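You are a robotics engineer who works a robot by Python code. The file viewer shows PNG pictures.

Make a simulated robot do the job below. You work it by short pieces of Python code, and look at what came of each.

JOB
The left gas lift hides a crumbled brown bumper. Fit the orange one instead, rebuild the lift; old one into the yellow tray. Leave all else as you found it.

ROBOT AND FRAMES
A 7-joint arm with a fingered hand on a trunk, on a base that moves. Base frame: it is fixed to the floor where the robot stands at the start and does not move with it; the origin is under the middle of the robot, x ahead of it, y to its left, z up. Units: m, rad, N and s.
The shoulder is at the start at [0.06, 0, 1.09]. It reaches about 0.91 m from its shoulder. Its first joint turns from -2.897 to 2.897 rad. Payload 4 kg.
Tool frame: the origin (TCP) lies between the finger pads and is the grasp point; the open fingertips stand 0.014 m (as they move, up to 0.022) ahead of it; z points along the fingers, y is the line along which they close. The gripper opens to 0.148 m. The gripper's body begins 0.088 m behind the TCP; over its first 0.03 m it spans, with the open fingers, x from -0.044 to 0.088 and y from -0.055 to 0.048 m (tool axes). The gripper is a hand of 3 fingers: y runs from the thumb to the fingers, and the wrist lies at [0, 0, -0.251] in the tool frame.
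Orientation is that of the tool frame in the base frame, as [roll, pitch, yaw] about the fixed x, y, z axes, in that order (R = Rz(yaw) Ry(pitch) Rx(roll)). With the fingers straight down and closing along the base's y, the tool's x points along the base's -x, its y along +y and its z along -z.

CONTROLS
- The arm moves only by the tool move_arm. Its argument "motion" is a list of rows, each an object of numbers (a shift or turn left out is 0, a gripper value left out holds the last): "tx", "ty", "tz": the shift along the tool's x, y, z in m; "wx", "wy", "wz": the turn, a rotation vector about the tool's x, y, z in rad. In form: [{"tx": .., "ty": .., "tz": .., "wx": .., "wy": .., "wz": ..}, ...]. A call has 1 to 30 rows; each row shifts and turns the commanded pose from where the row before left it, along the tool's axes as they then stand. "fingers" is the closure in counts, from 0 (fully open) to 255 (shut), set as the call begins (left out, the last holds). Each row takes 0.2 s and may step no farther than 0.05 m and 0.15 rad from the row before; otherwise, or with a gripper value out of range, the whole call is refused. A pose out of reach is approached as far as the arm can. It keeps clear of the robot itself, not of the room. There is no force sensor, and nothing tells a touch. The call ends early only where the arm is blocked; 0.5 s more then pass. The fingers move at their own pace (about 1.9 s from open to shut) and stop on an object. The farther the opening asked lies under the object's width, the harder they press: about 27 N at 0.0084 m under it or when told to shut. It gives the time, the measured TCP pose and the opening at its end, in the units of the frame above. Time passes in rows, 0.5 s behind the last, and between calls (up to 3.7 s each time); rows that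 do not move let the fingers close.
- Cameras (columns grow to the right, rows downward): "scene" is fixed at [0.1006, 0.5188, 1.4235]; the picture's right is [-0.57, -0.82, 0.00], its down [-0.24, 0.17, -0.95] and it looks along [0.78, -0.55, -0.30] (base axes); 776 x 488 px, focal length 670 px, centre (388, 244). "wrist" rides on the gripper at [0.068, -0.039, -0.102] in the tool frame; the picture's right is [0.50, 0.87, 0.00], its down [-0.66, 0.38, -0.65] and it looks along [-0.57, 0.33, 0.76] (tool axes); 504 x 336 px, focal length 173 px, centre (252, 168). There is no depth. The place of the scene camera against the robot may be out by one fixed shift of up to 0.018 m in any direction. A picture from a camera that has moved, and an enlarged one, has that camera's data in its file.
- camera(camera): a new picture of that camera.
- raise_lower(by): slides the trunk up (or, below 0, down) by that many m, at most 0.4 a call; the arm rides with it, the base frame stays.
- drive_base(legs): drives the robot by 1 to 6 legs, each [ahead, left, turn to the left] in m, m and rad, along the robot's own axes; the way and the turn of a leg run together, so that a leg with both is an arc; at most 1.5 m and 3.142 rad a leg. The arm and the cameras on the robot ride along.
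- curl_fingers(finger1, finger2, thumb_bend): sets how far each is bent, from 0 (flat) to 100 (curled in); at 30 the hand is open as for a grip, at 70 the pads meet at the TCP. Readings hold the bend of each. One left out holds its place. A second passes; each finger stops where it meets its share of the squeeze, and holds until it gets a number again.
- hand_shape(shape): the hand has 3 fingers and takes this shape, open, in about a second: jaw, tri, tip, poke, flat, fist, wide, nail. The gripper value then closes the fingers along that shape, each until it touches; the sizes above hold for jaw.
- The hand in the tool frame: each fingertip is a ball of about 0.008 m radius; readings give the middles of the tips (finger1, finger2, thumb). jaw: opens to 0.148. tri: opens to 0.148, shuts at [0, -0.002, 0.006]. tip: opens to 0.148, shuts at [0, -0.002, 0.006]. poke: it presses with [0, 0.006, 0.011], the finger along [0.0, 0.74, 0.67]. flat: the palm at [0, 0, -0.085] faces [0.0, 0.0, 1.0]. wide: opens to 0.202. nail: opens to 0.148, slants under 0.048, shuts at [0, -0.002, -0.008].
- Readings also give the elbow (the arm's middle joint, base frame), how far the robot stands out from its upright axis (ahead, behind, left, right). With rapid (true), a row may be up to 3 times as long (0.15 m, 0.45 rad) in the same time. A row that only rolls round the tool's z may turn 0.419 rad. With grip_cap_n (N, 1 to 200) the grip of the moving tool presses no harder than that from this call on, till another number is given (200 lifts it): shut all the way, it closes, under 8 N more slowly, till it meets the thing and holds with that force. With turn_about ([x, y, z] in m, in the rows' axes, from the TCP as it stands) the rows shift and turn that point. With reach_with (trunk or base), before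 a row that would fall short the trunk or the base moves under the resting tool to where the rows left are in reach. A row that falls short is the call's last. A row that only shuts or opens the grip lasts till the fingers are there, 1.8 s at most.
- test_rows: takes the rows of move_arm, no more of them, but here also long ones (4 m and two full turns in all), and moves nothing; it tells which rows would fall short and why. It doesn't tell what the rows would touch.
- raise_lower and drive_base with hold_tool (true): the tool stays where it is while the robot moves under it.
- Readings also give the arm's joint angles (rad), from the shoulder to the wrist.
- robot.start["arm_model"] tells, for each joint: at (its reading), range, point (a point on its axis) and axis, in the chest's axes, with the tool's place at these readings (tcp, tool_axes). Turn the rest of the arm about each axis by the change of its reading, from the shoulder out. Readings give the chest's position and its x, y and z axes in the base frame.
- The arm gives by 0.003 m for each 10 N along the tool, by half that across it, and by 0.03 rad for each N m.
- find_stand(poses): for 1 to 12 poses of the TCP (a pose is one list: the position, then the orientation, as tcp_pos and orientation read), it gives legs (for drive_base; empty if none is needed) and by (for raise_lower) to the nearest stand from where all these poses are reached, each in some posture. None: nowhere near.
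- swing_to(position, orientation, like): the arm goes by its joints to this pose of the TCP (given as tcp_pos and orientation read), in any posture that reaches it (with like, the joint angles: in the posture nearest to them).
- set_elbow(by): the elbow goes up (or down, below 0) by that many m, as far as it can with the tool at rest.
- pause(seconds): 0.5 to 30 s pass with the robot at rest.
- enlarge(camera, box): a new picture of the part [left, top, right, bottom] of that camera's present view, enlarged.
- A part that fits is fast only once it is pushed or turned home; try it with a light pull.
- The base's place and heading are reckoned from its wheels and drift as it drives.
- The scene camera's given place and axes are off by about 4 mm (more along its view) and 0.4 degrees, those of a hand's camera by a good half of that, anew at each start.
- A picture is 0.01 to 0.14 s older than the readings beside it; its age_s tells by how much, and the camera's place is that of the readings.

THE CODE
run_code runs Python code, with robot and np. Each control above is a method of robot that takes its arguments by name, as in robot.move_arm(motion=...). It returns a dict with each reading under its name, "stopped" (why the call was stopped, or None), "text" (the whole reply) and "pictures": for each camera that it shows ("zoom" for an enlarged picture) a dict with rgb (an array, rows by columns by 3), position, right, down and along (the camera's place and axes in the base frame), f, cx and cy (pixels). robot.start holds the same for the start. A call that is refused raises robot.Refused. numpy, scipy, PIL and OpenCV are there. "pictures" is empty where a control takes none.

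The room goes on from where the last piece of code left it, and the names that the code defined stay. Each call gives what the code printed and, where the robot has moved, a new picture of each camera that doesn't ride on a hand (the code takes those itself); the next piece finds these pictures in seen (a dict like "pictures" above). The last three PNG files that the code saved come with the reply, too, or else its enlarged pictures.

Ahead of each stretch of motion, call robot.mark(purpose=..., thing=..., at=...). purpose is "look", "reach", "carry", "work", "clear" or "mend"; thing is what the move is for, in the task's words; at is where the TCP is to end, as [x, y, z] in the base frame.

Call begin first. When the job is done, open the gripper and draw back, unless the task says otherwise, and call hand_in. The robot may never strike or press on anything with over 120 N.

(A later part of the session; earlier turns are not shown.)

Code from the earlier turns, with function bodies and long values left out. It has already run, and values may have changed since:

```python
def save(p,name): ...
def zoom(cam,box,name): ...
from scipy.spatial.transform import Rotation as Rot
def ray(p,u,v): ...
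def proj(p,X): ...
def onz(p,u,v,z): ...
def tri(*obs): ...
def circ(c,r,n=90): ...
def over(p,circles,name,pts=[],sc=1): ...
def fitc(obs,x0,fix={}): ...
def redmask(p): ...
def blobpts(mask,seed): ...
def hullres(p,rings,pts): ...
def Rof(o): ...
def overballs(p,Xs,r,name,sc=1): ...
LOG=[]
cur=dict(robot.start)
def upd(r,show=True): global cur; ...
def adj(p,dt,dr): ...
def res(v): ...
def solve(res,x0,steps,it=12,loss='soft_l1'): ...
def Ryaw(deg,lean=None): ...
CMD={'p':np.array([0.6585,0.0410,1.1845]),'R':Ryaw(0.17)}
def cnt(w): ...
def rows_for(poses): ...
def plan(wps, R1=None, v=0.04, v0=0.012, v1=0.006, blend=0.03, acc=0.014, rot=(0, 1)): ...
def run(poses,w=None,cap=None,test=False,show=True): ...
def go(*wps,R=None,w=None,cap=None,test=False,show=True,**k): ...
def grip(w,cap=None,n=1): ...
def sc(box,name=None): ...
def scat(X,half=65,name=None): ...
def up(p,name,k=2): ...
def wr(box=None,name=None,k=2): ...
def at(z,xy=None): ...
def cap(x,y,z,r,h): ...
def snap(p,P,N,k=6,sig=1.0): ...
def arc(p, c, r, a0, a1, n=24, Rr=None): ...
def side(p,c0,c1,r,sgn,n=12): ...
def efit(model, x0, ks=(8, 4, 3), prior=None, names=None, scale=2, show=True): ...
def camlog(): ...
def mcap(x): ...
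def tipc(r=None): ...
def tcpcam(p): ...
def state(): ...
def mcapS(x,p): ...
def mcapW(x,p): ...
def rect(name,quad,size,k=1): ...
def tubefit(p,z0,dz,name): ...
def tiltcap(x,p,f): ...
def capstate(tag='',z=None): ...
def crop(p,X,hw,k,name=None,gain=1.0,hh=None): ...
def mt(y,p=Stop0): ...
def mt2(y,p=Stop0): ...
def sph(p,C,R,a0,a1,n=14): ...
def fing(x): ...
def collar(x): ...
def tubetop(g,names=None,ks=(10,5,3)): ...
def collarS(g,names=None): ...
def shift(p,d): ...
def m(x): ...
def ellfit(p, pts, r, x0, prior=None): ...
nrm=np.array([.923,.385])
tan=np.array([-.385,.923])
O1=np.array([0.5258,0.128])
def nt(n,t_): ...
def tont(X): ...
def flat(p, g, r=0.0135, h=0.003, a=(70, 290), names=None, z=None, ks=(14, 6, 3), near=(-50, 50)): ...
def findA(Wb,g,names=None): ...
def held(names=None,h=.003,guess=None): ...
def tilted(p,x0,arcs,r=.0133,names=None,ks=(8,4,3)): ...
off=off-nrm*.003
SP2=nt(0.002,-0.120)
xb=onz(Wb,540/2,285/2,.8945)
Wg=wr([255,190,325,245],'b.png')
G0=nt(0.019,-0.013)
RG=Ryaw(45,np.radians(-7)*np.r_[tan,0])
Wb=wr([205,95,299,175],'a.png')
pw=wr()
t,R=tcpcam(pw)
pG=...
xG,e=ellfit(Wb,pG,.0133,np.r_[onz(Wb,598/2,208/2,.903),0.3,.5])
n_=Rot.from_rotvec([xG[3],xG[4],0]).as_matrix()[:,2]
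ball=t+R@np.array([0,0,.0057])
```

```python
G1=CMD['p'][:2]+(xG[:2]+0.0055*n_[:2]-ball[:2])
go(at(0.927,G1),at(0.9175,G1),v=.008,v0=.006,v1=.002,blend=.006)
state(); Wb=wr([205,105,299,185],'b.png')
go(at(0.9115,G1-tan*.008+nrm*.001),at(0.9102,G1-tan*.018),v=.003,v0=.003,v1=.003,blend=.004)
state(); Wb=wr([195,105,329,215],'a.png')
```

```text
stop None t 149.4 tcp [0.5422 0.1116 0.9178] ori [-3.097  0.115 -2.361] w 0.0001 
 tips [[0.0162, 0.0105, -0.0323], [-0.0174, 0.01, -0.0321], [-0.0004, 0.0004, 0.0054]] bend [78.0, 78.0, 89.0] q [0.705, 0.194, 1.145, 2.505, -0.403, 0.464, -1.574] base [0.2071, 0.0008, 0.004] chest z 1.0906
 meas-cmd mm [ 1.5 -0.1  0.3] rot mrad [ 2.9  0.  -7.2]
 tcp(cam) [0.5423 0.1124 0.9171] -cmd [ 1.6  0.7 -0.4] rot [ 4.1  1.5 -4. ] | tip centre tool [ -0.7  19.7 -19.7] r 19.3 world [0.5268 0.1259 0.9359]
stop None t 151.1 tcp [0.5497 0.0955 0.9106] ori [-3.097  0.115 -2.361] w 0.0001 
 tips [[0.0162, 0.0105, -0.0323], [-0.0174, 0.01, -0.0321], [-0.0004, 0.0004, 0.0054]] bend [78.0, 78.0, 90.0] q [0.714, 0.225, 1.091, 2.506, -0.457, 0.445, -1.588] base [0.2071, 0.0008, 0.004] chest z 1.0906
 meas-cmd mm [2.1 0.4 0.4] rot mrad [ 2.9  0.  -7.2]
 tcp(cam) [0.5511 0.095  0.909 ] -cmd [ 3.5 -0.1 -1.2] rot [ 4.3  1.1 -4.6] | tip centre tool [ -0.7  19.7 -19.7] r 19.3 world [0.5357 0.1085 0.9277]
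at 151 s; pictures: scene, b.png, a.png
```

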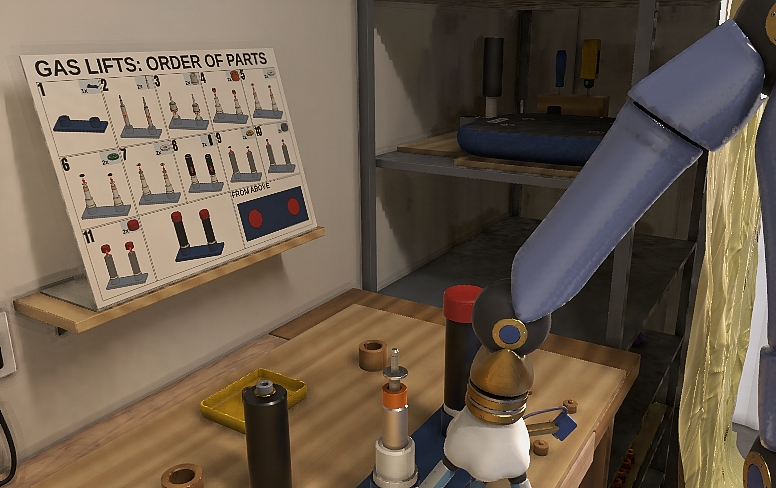

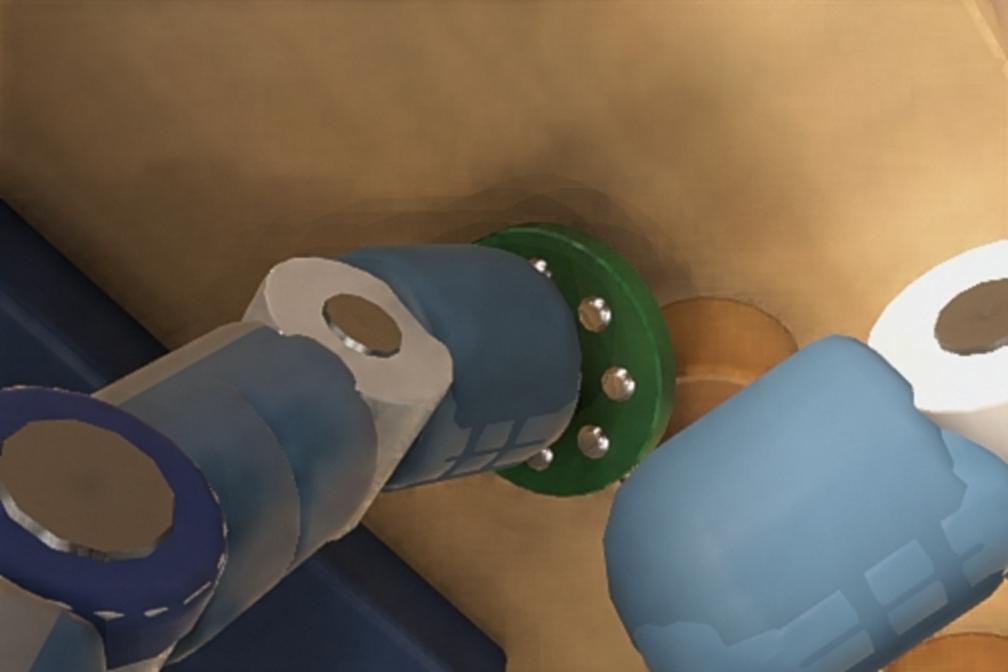

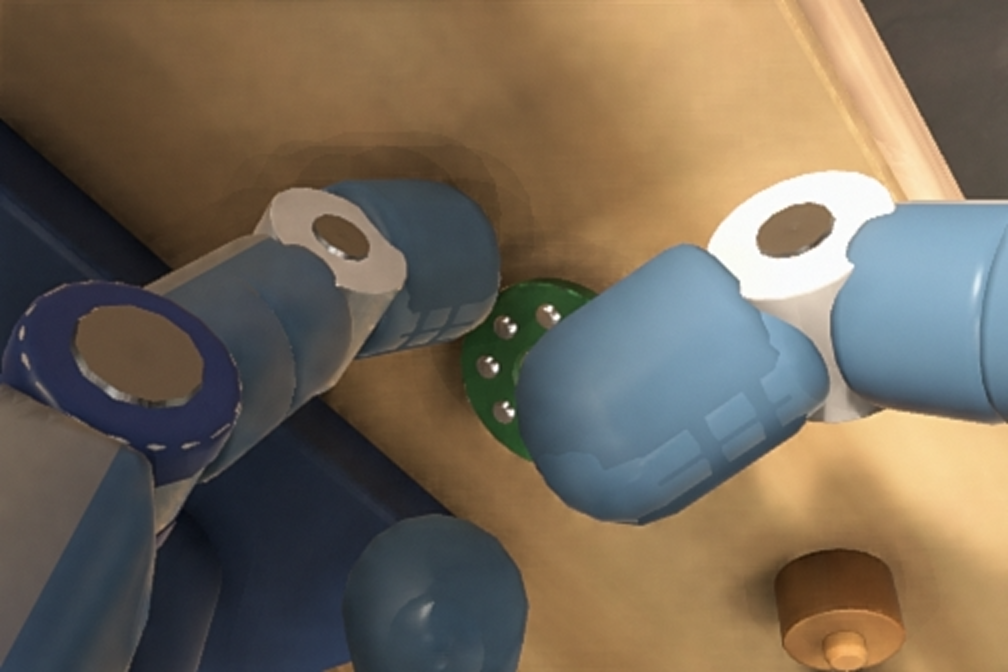

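```python
go(at(0.9165,G1-tan*.006),at(0.9175,G1),at(0.9133,G1),v=.005,v0=.004,v1=.0015,blend=[.003,.002])
state(); Wb=wr([205,105,299,185],'a.png')
```

```text
stop None t 152.4 tcp [0.5441 0.1112 0.9156] ori [-3.095  0.115 -2.361] w 0.0001 
 tips [[0.0162, 0.0105, -0.0323], [-0.0174, 0.01, -0.0321], [-0.0004, 0.0004, 0.0054]] bend [78.0, 78.0, 89.0] q [0.679, 0.202, 1.121, 2.503, -0.426, 0.461, -1.552] base [0.2071, 0.0008, 0.004] chest z 1.0901
 meas-cmd mm [ 3.4 -0.5  2.3] rot mrad [ 1.5 -1.4 -7.4]
 tcp(cam) [0.543  0.1114 0.9148] -cmd [ 2.3 -0.3  1.5] rot [ 1.3 -2.  -5.3] | tip centre tool [ -0.7  19.7 -19.7] r 19.3 world [0.5275 0.125  0.9335]
at 152 s; pictures: scene, a.png
```

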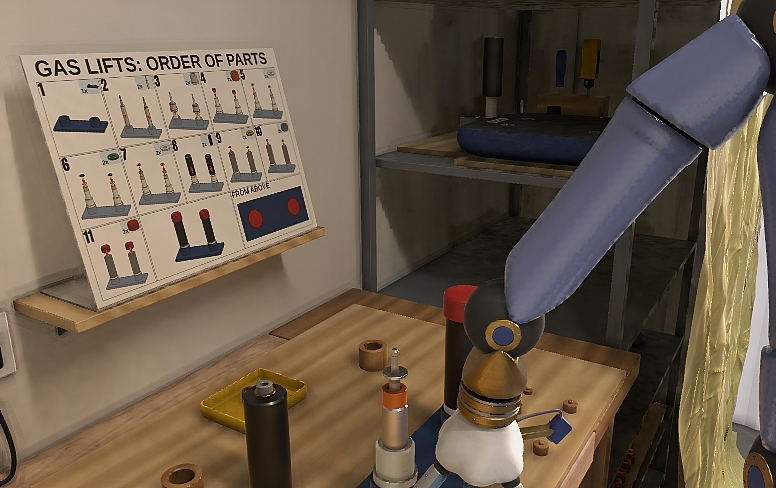

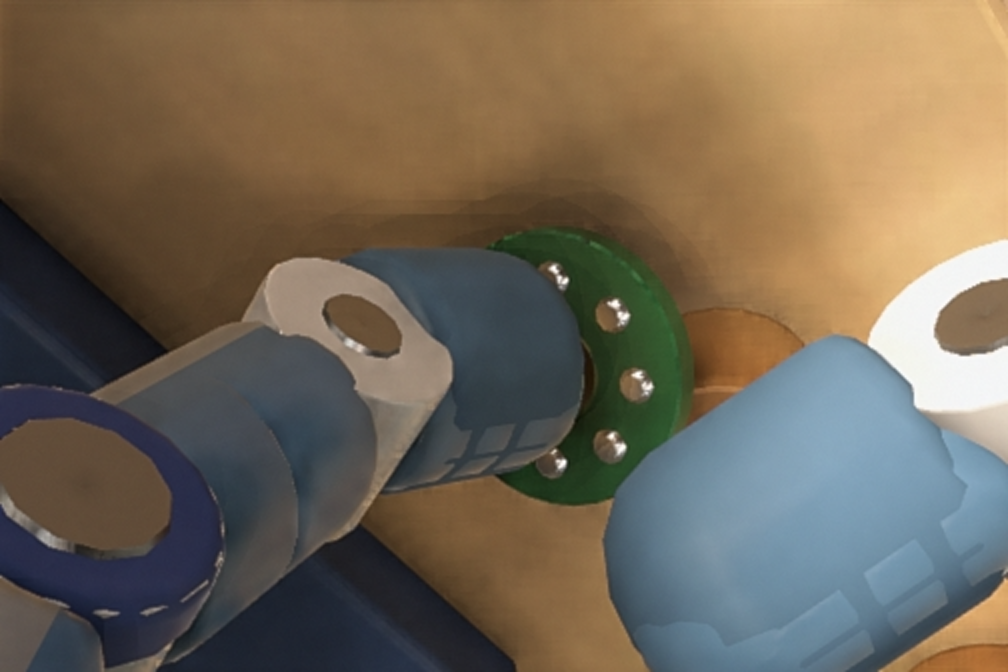

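```python
dn=-0.9*tan+0.42*nrm
go(at(0.9108,G1+dn*.009),at(0.9095,G1+dn*.012-tan*.006),v=.003,v0=.003,v1=.003,blend=.003)
state(); Wb=wr([195,105,329,215],'a.png')
```

```text
stop None t 154.0 tcp [0.5537 0.0967 0.9093] ori [-3.098  0.116 -2.361] w 0.0001 
 tips [[0.0162, 0.0105, -0.0323], [-0.0174, 0.01, -0.0321], [-0.0004, 0.0004, 0.0054]] bend [78.0, 78.0, 88.0] q [0.693, 0.237, 1.073, 2.491, -0.473, 0.454, -1.574] base [0.2071, 0.0009, 0.004] chest z 1.0886
 meas-cmd mm [ 1.9 -1.4 -0.2] rot mrad [ 4.3  0.  -7.1]
 tcp(cam) [0.5547 0.0976 0.9092] -cmd [ 2.9 -0.6 -0.3] rot [ 3.8 -0.  -4.8] | tip centre tool [ -0.7  19.7 -19.7] r 19.3 world [0.5392 0.1111 0.9279]
at 154 s; pictures: scene, a.png
```

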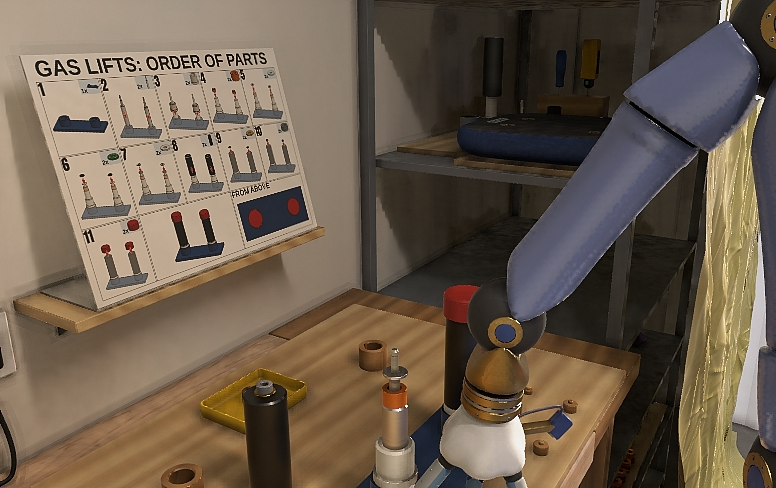

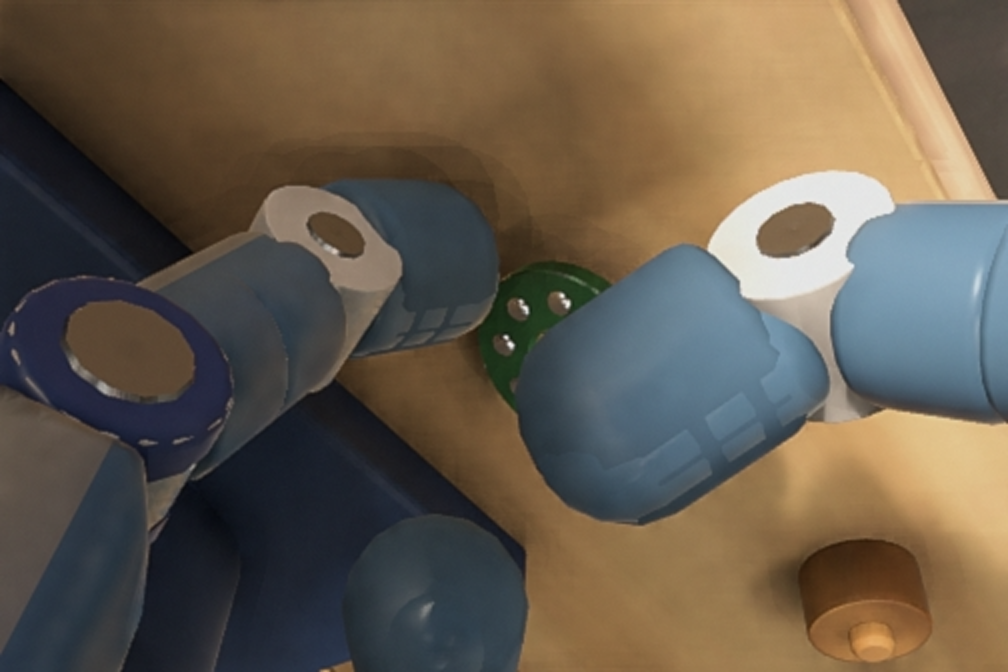

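```python
offp=np.array([-0.0024,0.0])   # command minus ball, in the plane
S_=nt(0.0285,-0.001)+offp; dd=-0.62*nrm-0.785*tan
robot.mark(purpose='mend',thing='green bearing',at=list(at(0.909,S_+dd*.03)))
go(at(0.922,nt(0.024,-0.028)+offp),at(0.922,S_),at(0.909,S_),v=.009,v0=.005,v1=.003,blend=[.008,.006])
state(); Wb=wr([195,85,329,195],'b.png')
go(at(0.909,S_+dd*.024),v=.005,v0=.003,v1=.003)
state(); Wb=wr([195,85,329,195],'a.png')
```

```text
stop None t 155.8 tcp [0.5518 0.1384 0.9081] ori [-3.098  0.116 -2.361] w 0.0001 
 tips [[0.0162, 0.0105, -0.0323], [-0.0174, 0.01, -0.0321], [-0.0004, 0.0004, 0.0054]] bend [78.0, 78.0, 88.0] q [0.478, 0.276, 1.004, 2.449, -0.546, 0.478, -1.374] base [0.2071, 0.0008, 0.004] chest z 1.0886
 meas-cmd mm [ 1.7  0.4 -0.9] rot mrad [ 4.3  0.  -7.1]
 tcp(cam) [0.5514 0.1379 0.9086] -cmd [ 1.4 -0.2 -0.4] rot [ 3.8  2.4 -4.9] | tip centre tool [ -0.7  19.7 -19.7] r 19.3 world [0.536  0.1514 0.9274]
stop None t 157.3 tcp [0.5459 0.1151 0.9083] ori [-3.098  0.116 -2.361] w 0.0001 
 tips [[0.0162, 0.0105, -0.0323], [-0.0174, 0.01, -0.0321], [-0.0004, 0.0004, 0.0054]] bend [78.0, 78.0, 88.0] q [0.606, 0.236, 1.052, 2.498, -0.492, 0.445, -1.489] base [0.2071, 0.0008, 0.004] chest z 1.0886
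 meas-cmd mm [ 2.3  0.2 -0.7] rot mrad [ 4.3  0.  -7.1]
 tcp(cam) [0.5459 0.114  0.9075] -cmd [ 2.3 -1.  -1.5] rot [ 3.9  2.  -6. ] | tip centre tool [ -0.7  19.7 -19.7] r 19.3 world [0.5305 0.1275 0.9263]
at 157 s; pictures: scene, b.png, a.png
```

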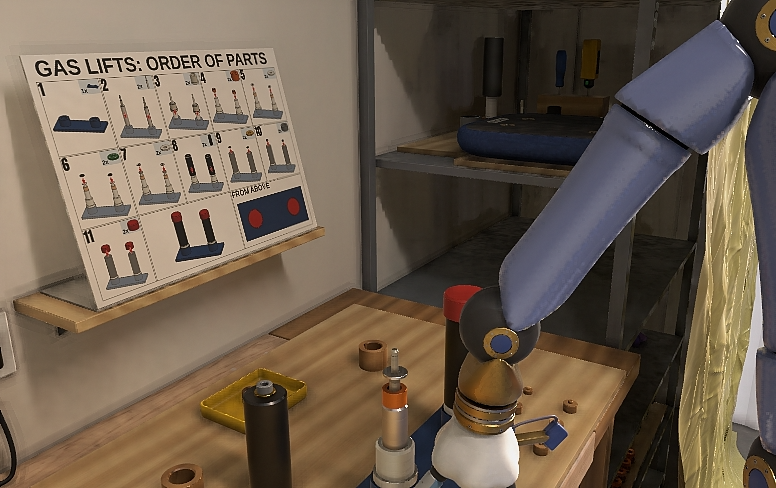

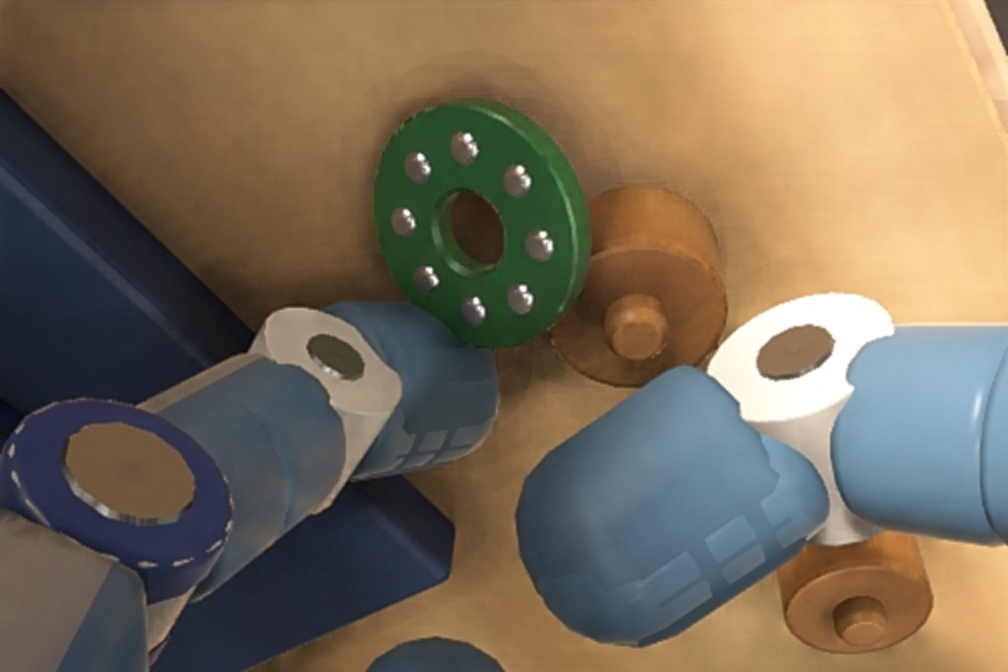

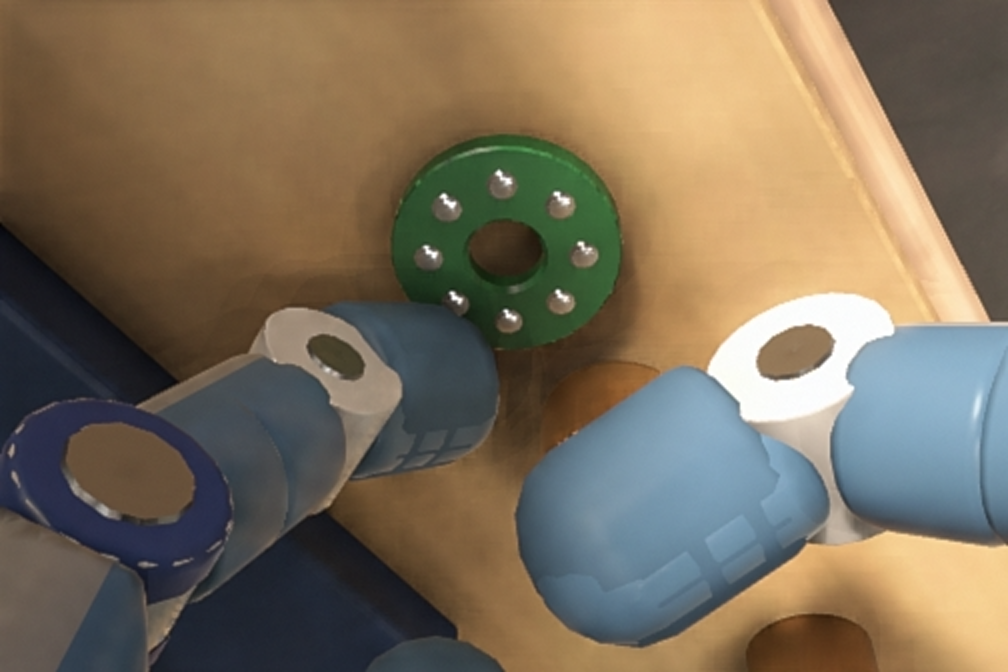

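```python
print(CMD)
Wb=wr(name='w0.png')
S=scat(np.r_[nt(0,-0.06),0.895],0.09,'s0.png') if False else None
```

```text
{'p': array([0.54360966, 0.11493138, 0.909     ]), 'R': array([[-0.70074359, -0.70448951,  0.11248536],
       [-0.70445258,  0.70819849,  0.04691968],
       [-0.11271638, -0.04636194, -0.99254501]])}
at 157 s; pictures: w0.png
```

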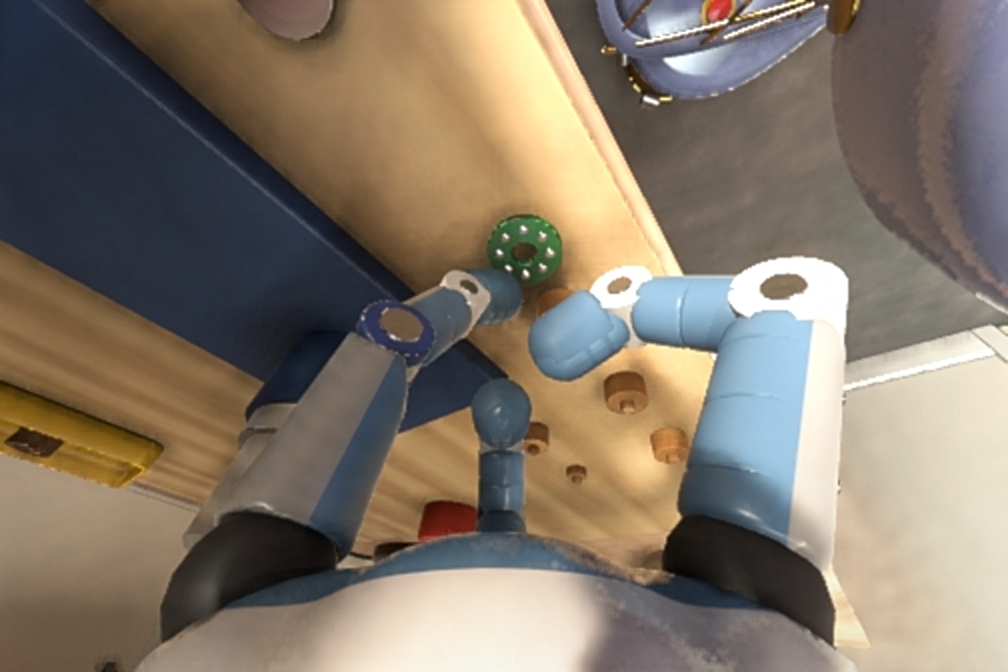

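```python
print(cur['fingertips'],cur['bend'],cur['tcp_pos'],cur['clock'])
Z=wr([215,85,315,175],'z0.png')
h=onz(Wb,525/2,251/2,.8965); print(h,tont(h))
print(Z['rgb'].shape)
print([ (l.get('cmd'),l['tcp_pos']) for l in LOG[-8:]])
```

```text
[[0.0162, 0.0105, -0.0323], [-0.0174, 0.01, -0.0321], [-0.0004, 0.0004, 0.0054]] [78.0, 78.0, 88.0] [0.5459, 0.1151, 0.9083] 157.3
[0.53372733 0.09624651 0.8965    ] [-0.0049 -0.0324]
(336, 504, 3)
[(array([0.57441345, 0.01661984, 0.9083    ]), [0.5756, 0.0178, 0.9089]), (array([0.548342, 0.123316, 0.94    ]), [0.5506, 0.125, 0.9379]), (array([0.54069332, 0.11170214, 0.9175    ]), [0.5422, 0.1116, 0.9178]), (array([0.54762332, 0.09508814, 0.9102    ]), [0.5497, 0.0955, 0.9106]), (array([0.54069332, 0.11170214, 0.9133    ]), [0.5441, 0.1112, 0.9156]), (array([0.55181324, 0.09813614, 0.9095    ]), [0.5537, 0.0967, 0.9093]), (array([0.5500905, 0.1380495, 0.909    ]), [0.5518, 0.1384, 0.9081]), (array([0.54360966, 0.11493138, 0.909     ]), [0.5459, 0.1151, 0.9083])]
at 157 s; pictures: z0.png
```

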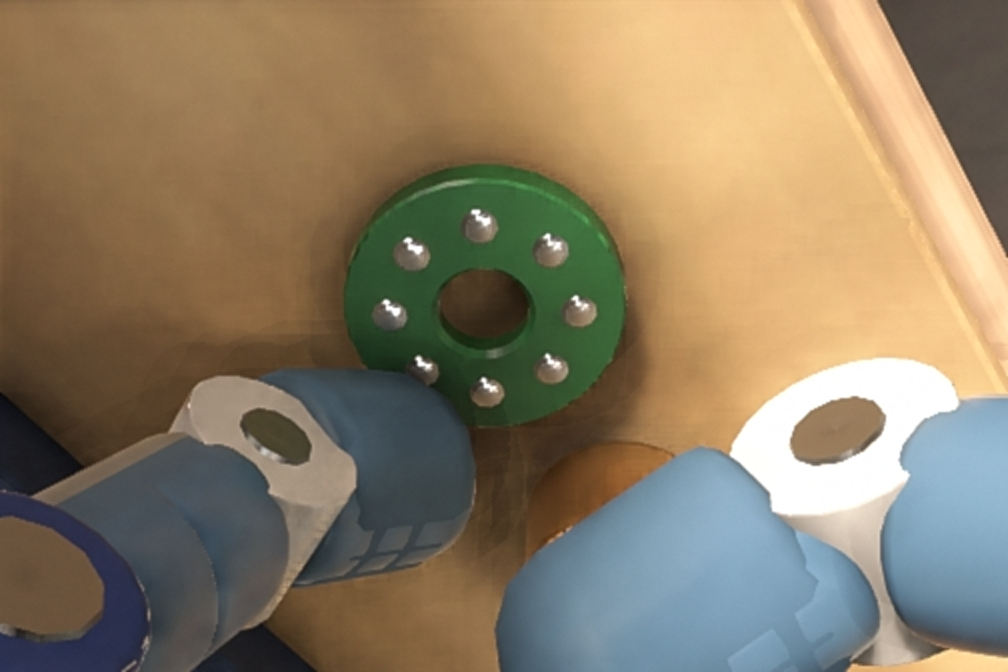

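```python
pts=np.array([(480,227),(550,250),(580,311),(551,368),(486,391),(423,370),(390,315),(411,254)])/2
X=np.array([onz(Z,u,v,.8965) for u,v in pts]); c=X.mean(0); print(c,tont(c),np.linalg.norm(X-c,axis=1).round(5))
x=flat(Z,np.r_[c[:2],.8965],r=.0135,h=.005,a=[(70,130),(230,290)],z=.8965,names=['z1.png'])
print(x,tont(x))
x2=flat(Z,np.r_[c[:2],.8965],r=.0135,h=.005,a=[(70,130),(230,290)])
print(x2)
t,R=tcpcam(Wb); print(t, t+R@np.array(cur['fingertips'][2]), tont(t+R@np.array(cur['fingertips'][2])))
```

```text
[0.534158   0.09731158 0.8965    ] [-0.0041 -0.0315] [0.00889 0.00901 0.00911 0.00899 0.00896 0.00893 0.009   0.00908]
 fit [0.53446 0.09802] med res px 0.57 p80 1.25
[0.53446051 0.09802391 0.8965    ] [-0.0035 -0.031 ]
 fit [0.53466 0.0987  0.89505] med res px 0.31 p80 0.77
[0.53466485 0.09869724 0.89504816]
[0.54587756 0.11398065 0.90752523] [0.54647804 0.11481638 0.90219409] [ 0.014  -0.0201]
at 157 s; pictures: z1.png
```

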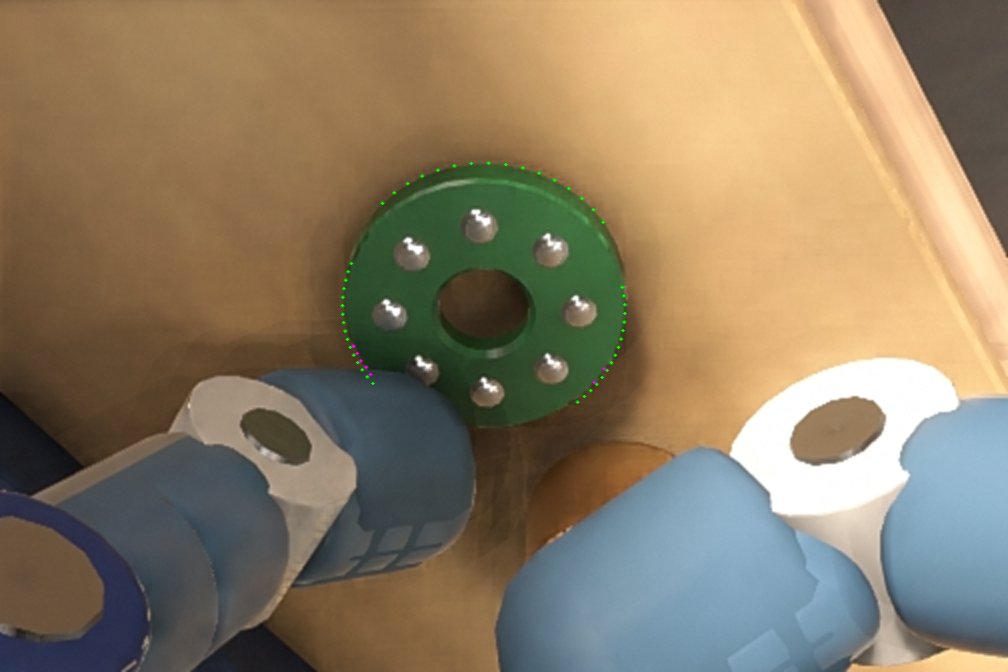

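```python
BP=np.array([0.5344,0.098])
BC=BP-np.array([0.0015,0.0003])
print(go(at(.93,CMD['p'][:2]),at(.948,BC),at(.914,BC),R=Ryaw(19),test=True))
robot.mark(purpose='mend',thing='green bearing (pick it off the board)',at=[*BP,0.914])
go(at(.93,CMD['p'][:2]),at(.948,BC),R=Ryaw(37),rot=(.3,1),v=.014,v0=.008,v1=.006,blend=.015)
upd(robot.hand_shape(shape='nail'))
W=wr(name='w0.png')
```

```text
every row is in reach
fingertips at the last pose, as now bent (base frame): [[0.516, 0.102, 0.946], [0.548, 0.111, 0.946], [0.535, 0.097, 0.908]]
stop None t 158.6 tcp [0.5336 0.0967 0.9475] ori [ 3.141  0.    -2.499] w 0.0001 
 tips [[0.0162, 0.0105, -0.0323], [-0.0174, 0.01, -0.0321], [-0.0004, 0.0004, 0.0054]] bend [78.0, 78.0, 88.0] q [0.86, 0.117, 1.25, 2.412, -0.169, 0.7, -1.695] base [0.2071, 0.0008, 0.004] chest z 1.0886
 meas-cmd mm [ 0.7 -1.  -0.5] rot mrad [ 0.5  0.4 -3.2]
stop None t 159.5 tcp [0.5339 0.0966 0.9474] ori [ 3.139e+00  1.000e-03 -2.498e+00] w 0.1438 
 tips [[0.069, 0.0403, 0.0071], [-0.0683, 0.0408, 0.0061], [0.0, -0.0795, 0.0062]] bend [31.0, 31.0, 31.0] q [0.857, 0.119, 1.248, 2.41, -0.173, 0.7, -1.693] base [0.2071, 0.0008, 0.004] chest z 1.0886
at 159 s; pictures: scene, w0.png
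```

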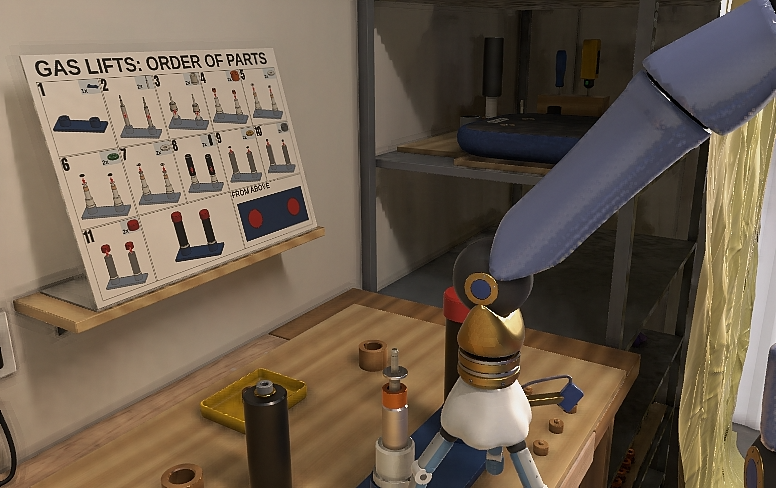

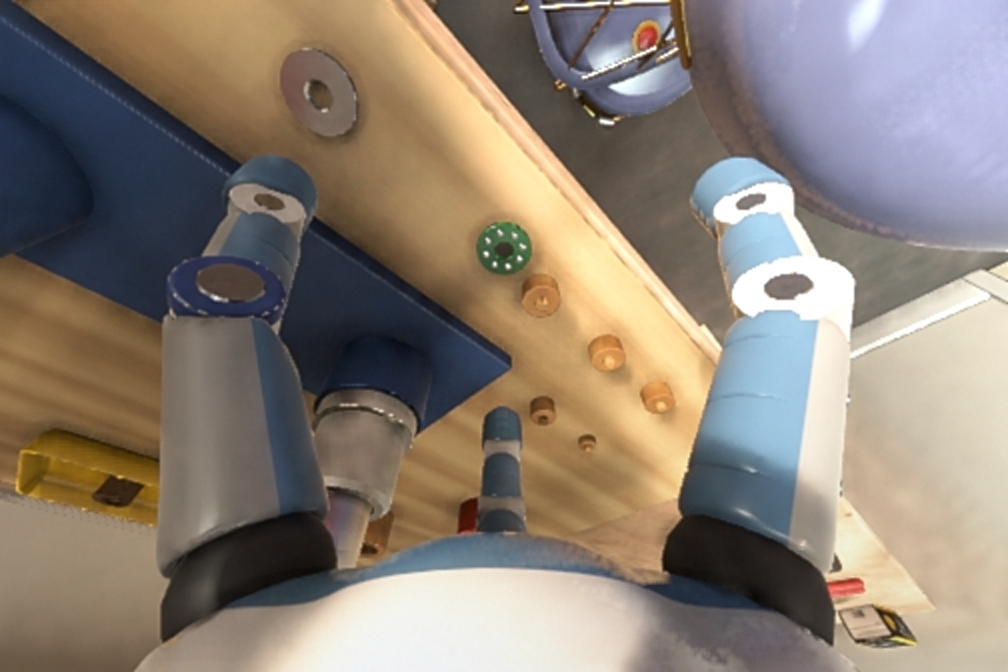

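```python
Z=wr([222,100,297,165],'z0.png')
x=flat(Z,np.r_[BP,.8965],r=.0135,h=.005,a=[(70,290)],z=.8965,names=['z1.png'])
print(x,tont(x))
Z2=wr([125,12,200,80])
g=onz(W,318/2,95/2,.8945); print(g)
xb=flat(Z2,g,z=.8945,names=['z2.png']); print(xb,tont(xb))
t,R=tcpcam(W); print(t)
```

```text
fit [0.53517 0.09809] med res px 0.44 p80 1.11
[0.53516881 0.09809362 0.8965    ] [-0.0029 -0.0312]
[0.57447305 0.0125658  0.8945    ]
 fit [0.57483 0.01281] med res px 0.43 p80 1.43
[0.57483288 0.01281299 0.8945    ] [ 0.0009 -0.1252]
[0.53516583 0.09663996 0.94803489]
at 159 s; pictures: z0.png, z1.png, z2.png
```

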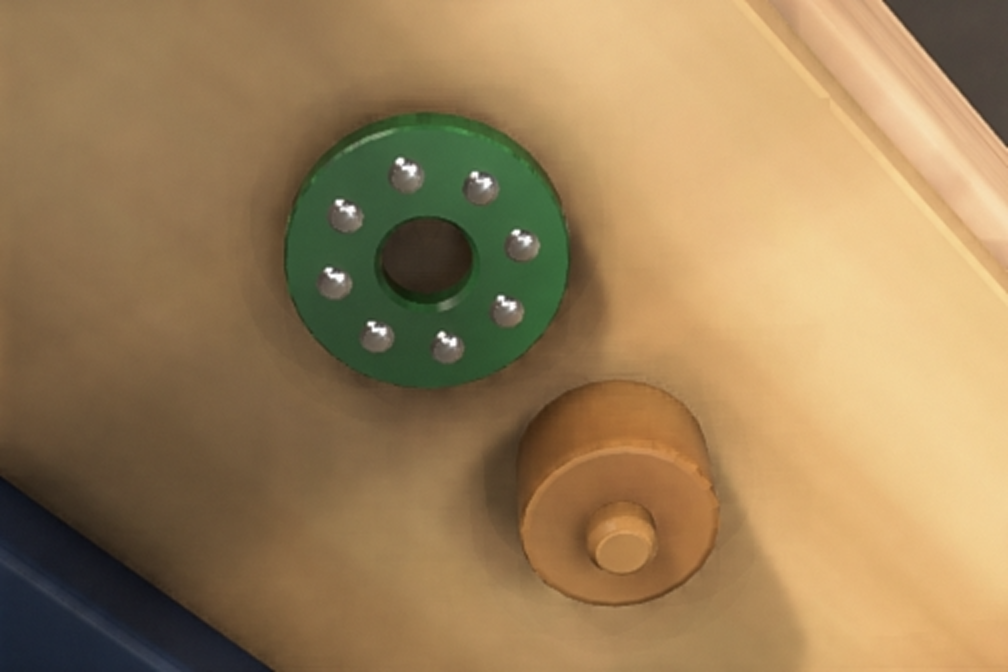

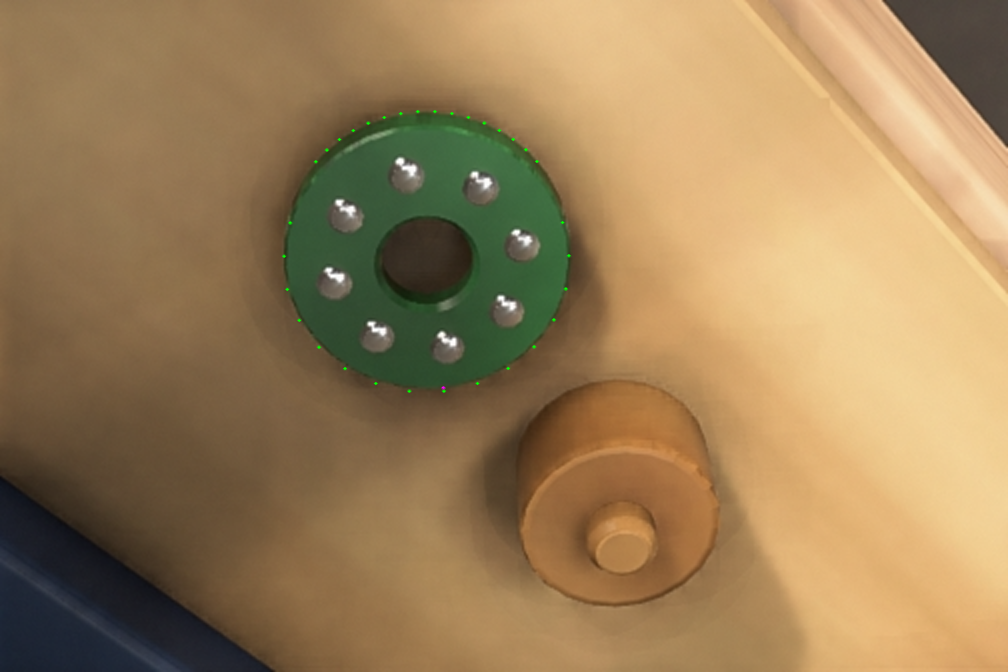

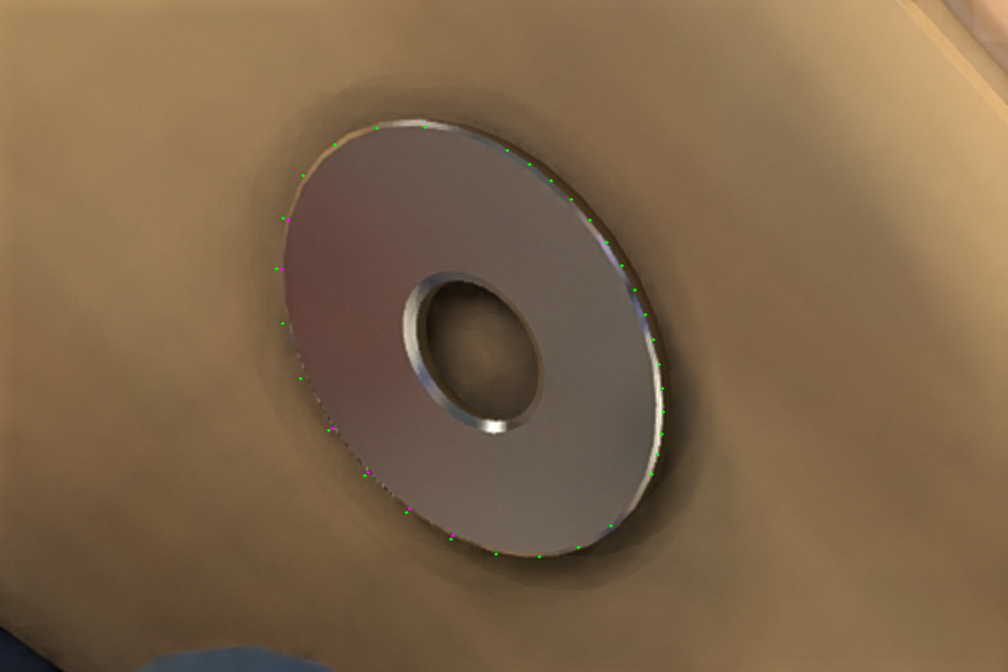

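```python
xp=flat(Z,np.r_[O1,.9055],r=.011,h=.014,a=[(95,265)],near=(-50,50)); print(xp)
BP=x[:2].copy()
d=xp[:2]-BP; print(np.linalg.norm(d),np.degrees(np.arctan2(d[1],d[0]))-90)
YB=19
BC=BP+np.array([-0.0017,0.0006])+0.001*Ryaw(YB)[:2,1]
robot.mark(purpose='mend',thing='green bearing (pick it off the board)',at=[*BP,0.916])
go(at(.916,BC),R=Ryaw(YB),rot=(.3,1),w=.040,cap=5,v=.005,v0=.002,v1=.003)
W=wr(name='w0.png')
Z=wr([212,90,292,165])
x=flat(Z,np.r_[BP,.8965],r=.0135,h=.005,a=[(70,290)],z=.8965,names=['z1.png'])
t,R=tcpcam(W); print(x,t,'rel tcp',(R.T@(x-t)*1000).round(1))
```

```text
fit [0.52916 0.13893 0.88917] med res px 0.1 p80 0.32
[0.52915729 0.13893478 0.88917258]
0.04128121784295055 8.373401277775471
stop None t 161.3 tcp [0.5352 0.1008 0.9161] ori [-3.138e+00  1.000e-03 -2.809e+00] w 0.0527 
 tips [[0.0252, 0.0151, -0.0081], [-0.0259, 0.0156, -0.008], [0.0004, -0.0372, -0.0016]] bend [63.0, 62.0, 45.0] q [0.593, 0.232, 1.016, 2.438, -0.351, 0.609, -1.199] base [0.2071, 0.0008, 0.004] chest z 1.0886
 meas-cmd mm [2.1 1.2 0.1] rot mrad [-3.1 -2.1  1. ]
 fit [0.53239 0.09909] med res px 0.56 p80 1.22
[0.53238776 0.09909434 0.8965    ] [0.53318485 0.10001887 0.9165015 ] rel tcp [ 1.  -0.6 20. ]
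at 162 s; pictures: scene, w0.png, z1.png
```

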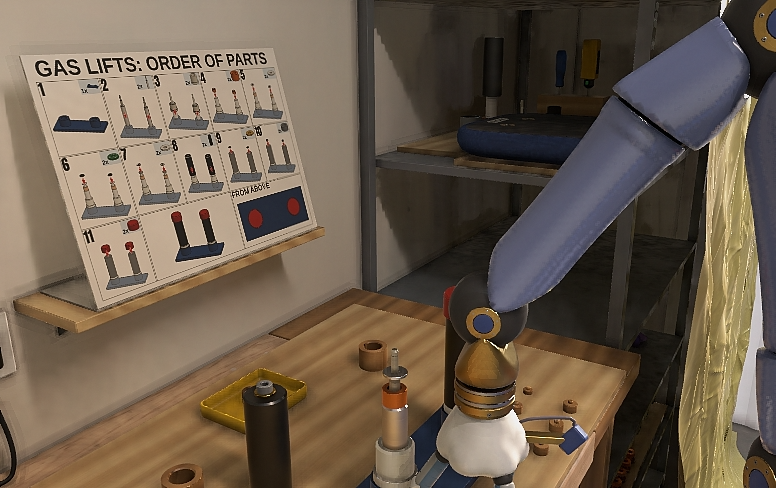

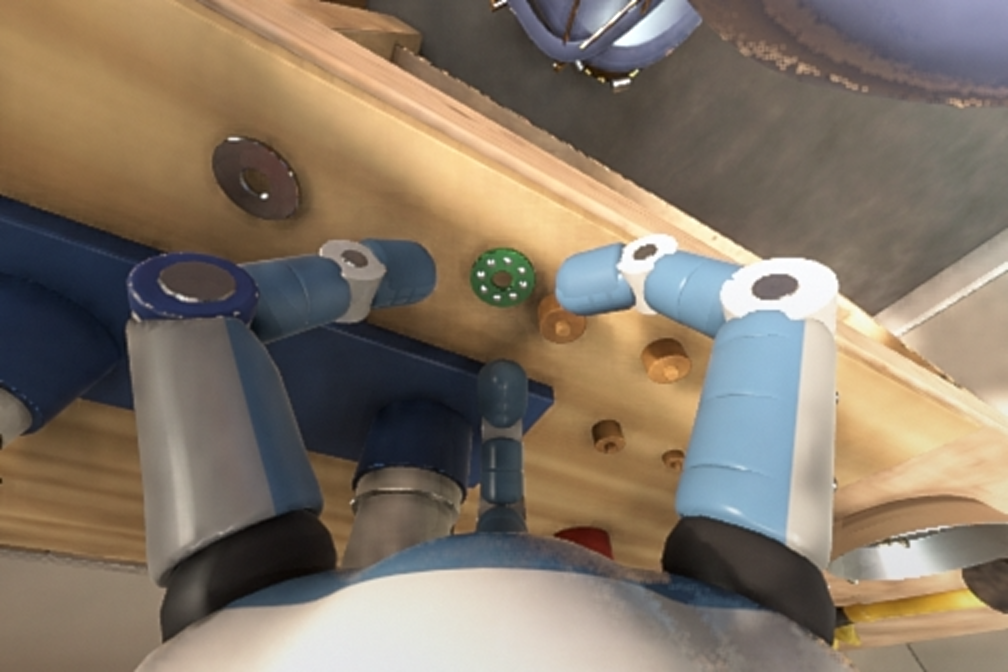

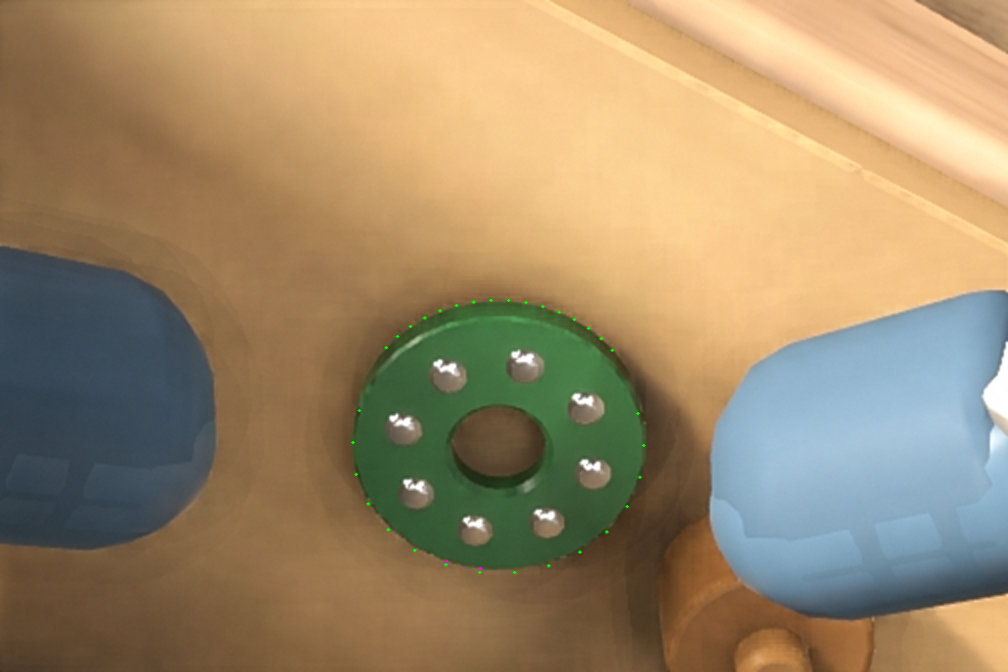

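```python
r=robot.camera(camera='wrist'); print({k:v for k,v in r.items() if k not in('pictures','text')})
W=r['pictures']['wrist']; t,R=tcpcam(W)
Z=wr([235,120,315,180],'z0.png')
x=flat(wr([212,90,292,165]),np.r_[BP,.8965],r=.0135,h=.005,a=[(70,290)],z=.8965)
print(x,t,'rel tcp',(R.T@(x-t)*1000).round(1))
pg=onz(W,564/2,327/2,.909); print('peg',pg,(R.T@(pg-t)*1000).round(1))
print([ (l['grip_width'],l['fingertips'],l['tcp_pos'],l.get('cmd')) for l in LOG if abs(l['grip_width']-.04)<.004 and l['tcp_pos'][2]<.92][-3:])
```

```text
{'stopped': None, 'taken': ''}
 fit [0.53239 0.09909] med res px 0.56 p80 1.22
[0.53239098 0.09908988 0.8965    ] [0.53317292 0.10006194 0.91651985] rel tcp [ 1.  -0.6 20. ]
peg [0.5222284  0.12619144 0.909     ] [ 1.8 28.3  7.4]
[(0.0393, [[0.0244, 0.0141, -0.0086], [-0.0245, 0.0136, -0.0084], [0.0002, -0.0281, -0.0081]], [0.5548, 0.0706, 0.8942], array([0.5528391 , 0.06948144, 0.895     ])), (0.0394, [[0.0244, 0.0141, -0.0086], [-0.0245, 0.0136, -0.0084], [0.0002, -0.0281, -0.0081]], [0.5537, 0.0711, 0.8913], array([0.5528391 , 0.06948144, 0.8922    ])), (0.0401, [[0.0236, 0.0143, -0.0088], [-0.024, 0.0139, -0.0089], [0.0, -0.0269, -0.0092]], [0.5544, 0.0695, 0.892], array([0.5531391 , 0.06898144, 0.8897    ]))]
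at 162 s; pictures: z0.png
```

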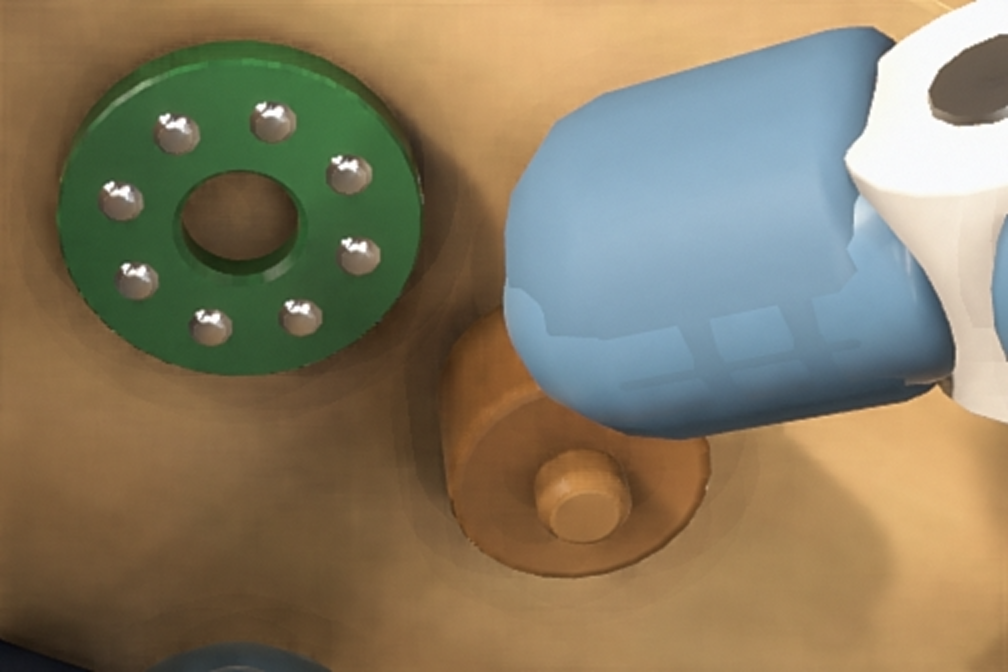

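```python
def ontool(p,u,v,xx):
    t,R=tcpcam(p); o,d=ray(p,u,v); o=R.T@(o-t); d=R.T@d; return o+d*(xx-o[0])/d[0]
for nm,(u,v) in dict(dist=(353,258),mid=(195,283),tipend=(436,272),outer=(335,240),outer2=(385,239)).items():
    print(nm,[(ontool(W,u/2,v/2,xx)*1000).round(1) for xx in (0.011,0.0)])
# plate edge
for (u,v) in [(552,388),(450,345),(100,228)]:
    print([tont(onz(W,u/2,v/2,z)) for z in (.8915,.9035,.9115)])
Z=wr([230,165,290,225],'z0.png')
```

```text
dist [array([ 11. , -50.9, -22.4]), array([  0. , -53.3,  -6.8])]
mid [array([ 11. , -70.3, -49.8]), array([  0. , -76.3, -39.5])]
tipend [array([ 11. , -29.6, -11.3]), array([  0. , -27.8,   6.5])]
outer [array([ 11. , -57. , -18.3]), array([  0. , -60.5,  -1.9])]
outer2 [array([ 11. , -46.6,  -6.7]), array([  0. , -48.2,  11.9])]
[array([0.0476, 0.0277]), array([0.0362, 0.0193]), array([0.0286, 0.0137])]
[array([ 0.0425, -0.0353]), array([ 0.0316, -0.0378]), array([ 0.0244, -0.0396])]
[array([ 0.0456, -0.1785]), array([ 0.0345, -0.1677]), array([ 0.027 , -0.1605])]
at 162 s; pictures: z0.png
```

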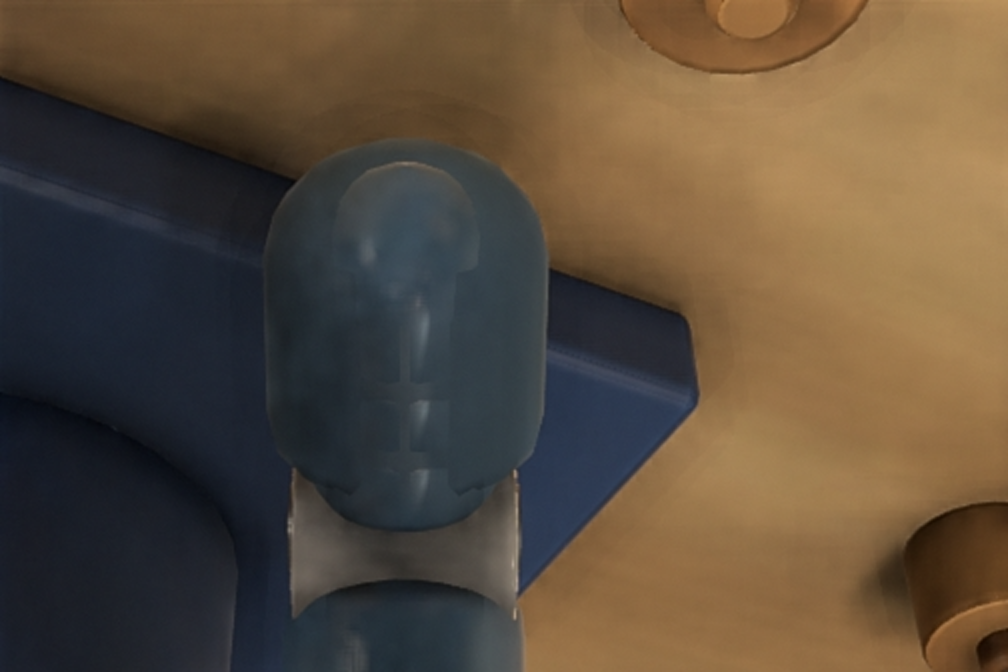

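```python
W=wr(name='w0.png')
b=onz(Z,685/2,315/2,.8915); 
from scipy.optimize import minimize_scalar
zt=minimize_scalar(lambda z:np.linalg.norm(proj(Z,at(z,b))-np.array([697,400])/2),bounds=(.89,.93),method='bounded').x
print(tont(b),zt-.8915)
Z3=wr([60,100,260,190],'z0.png')
```

```text
[0.0462 0.0271] 0.010715746862702158
at 162 s; pictures: w0.png, z0.png
```

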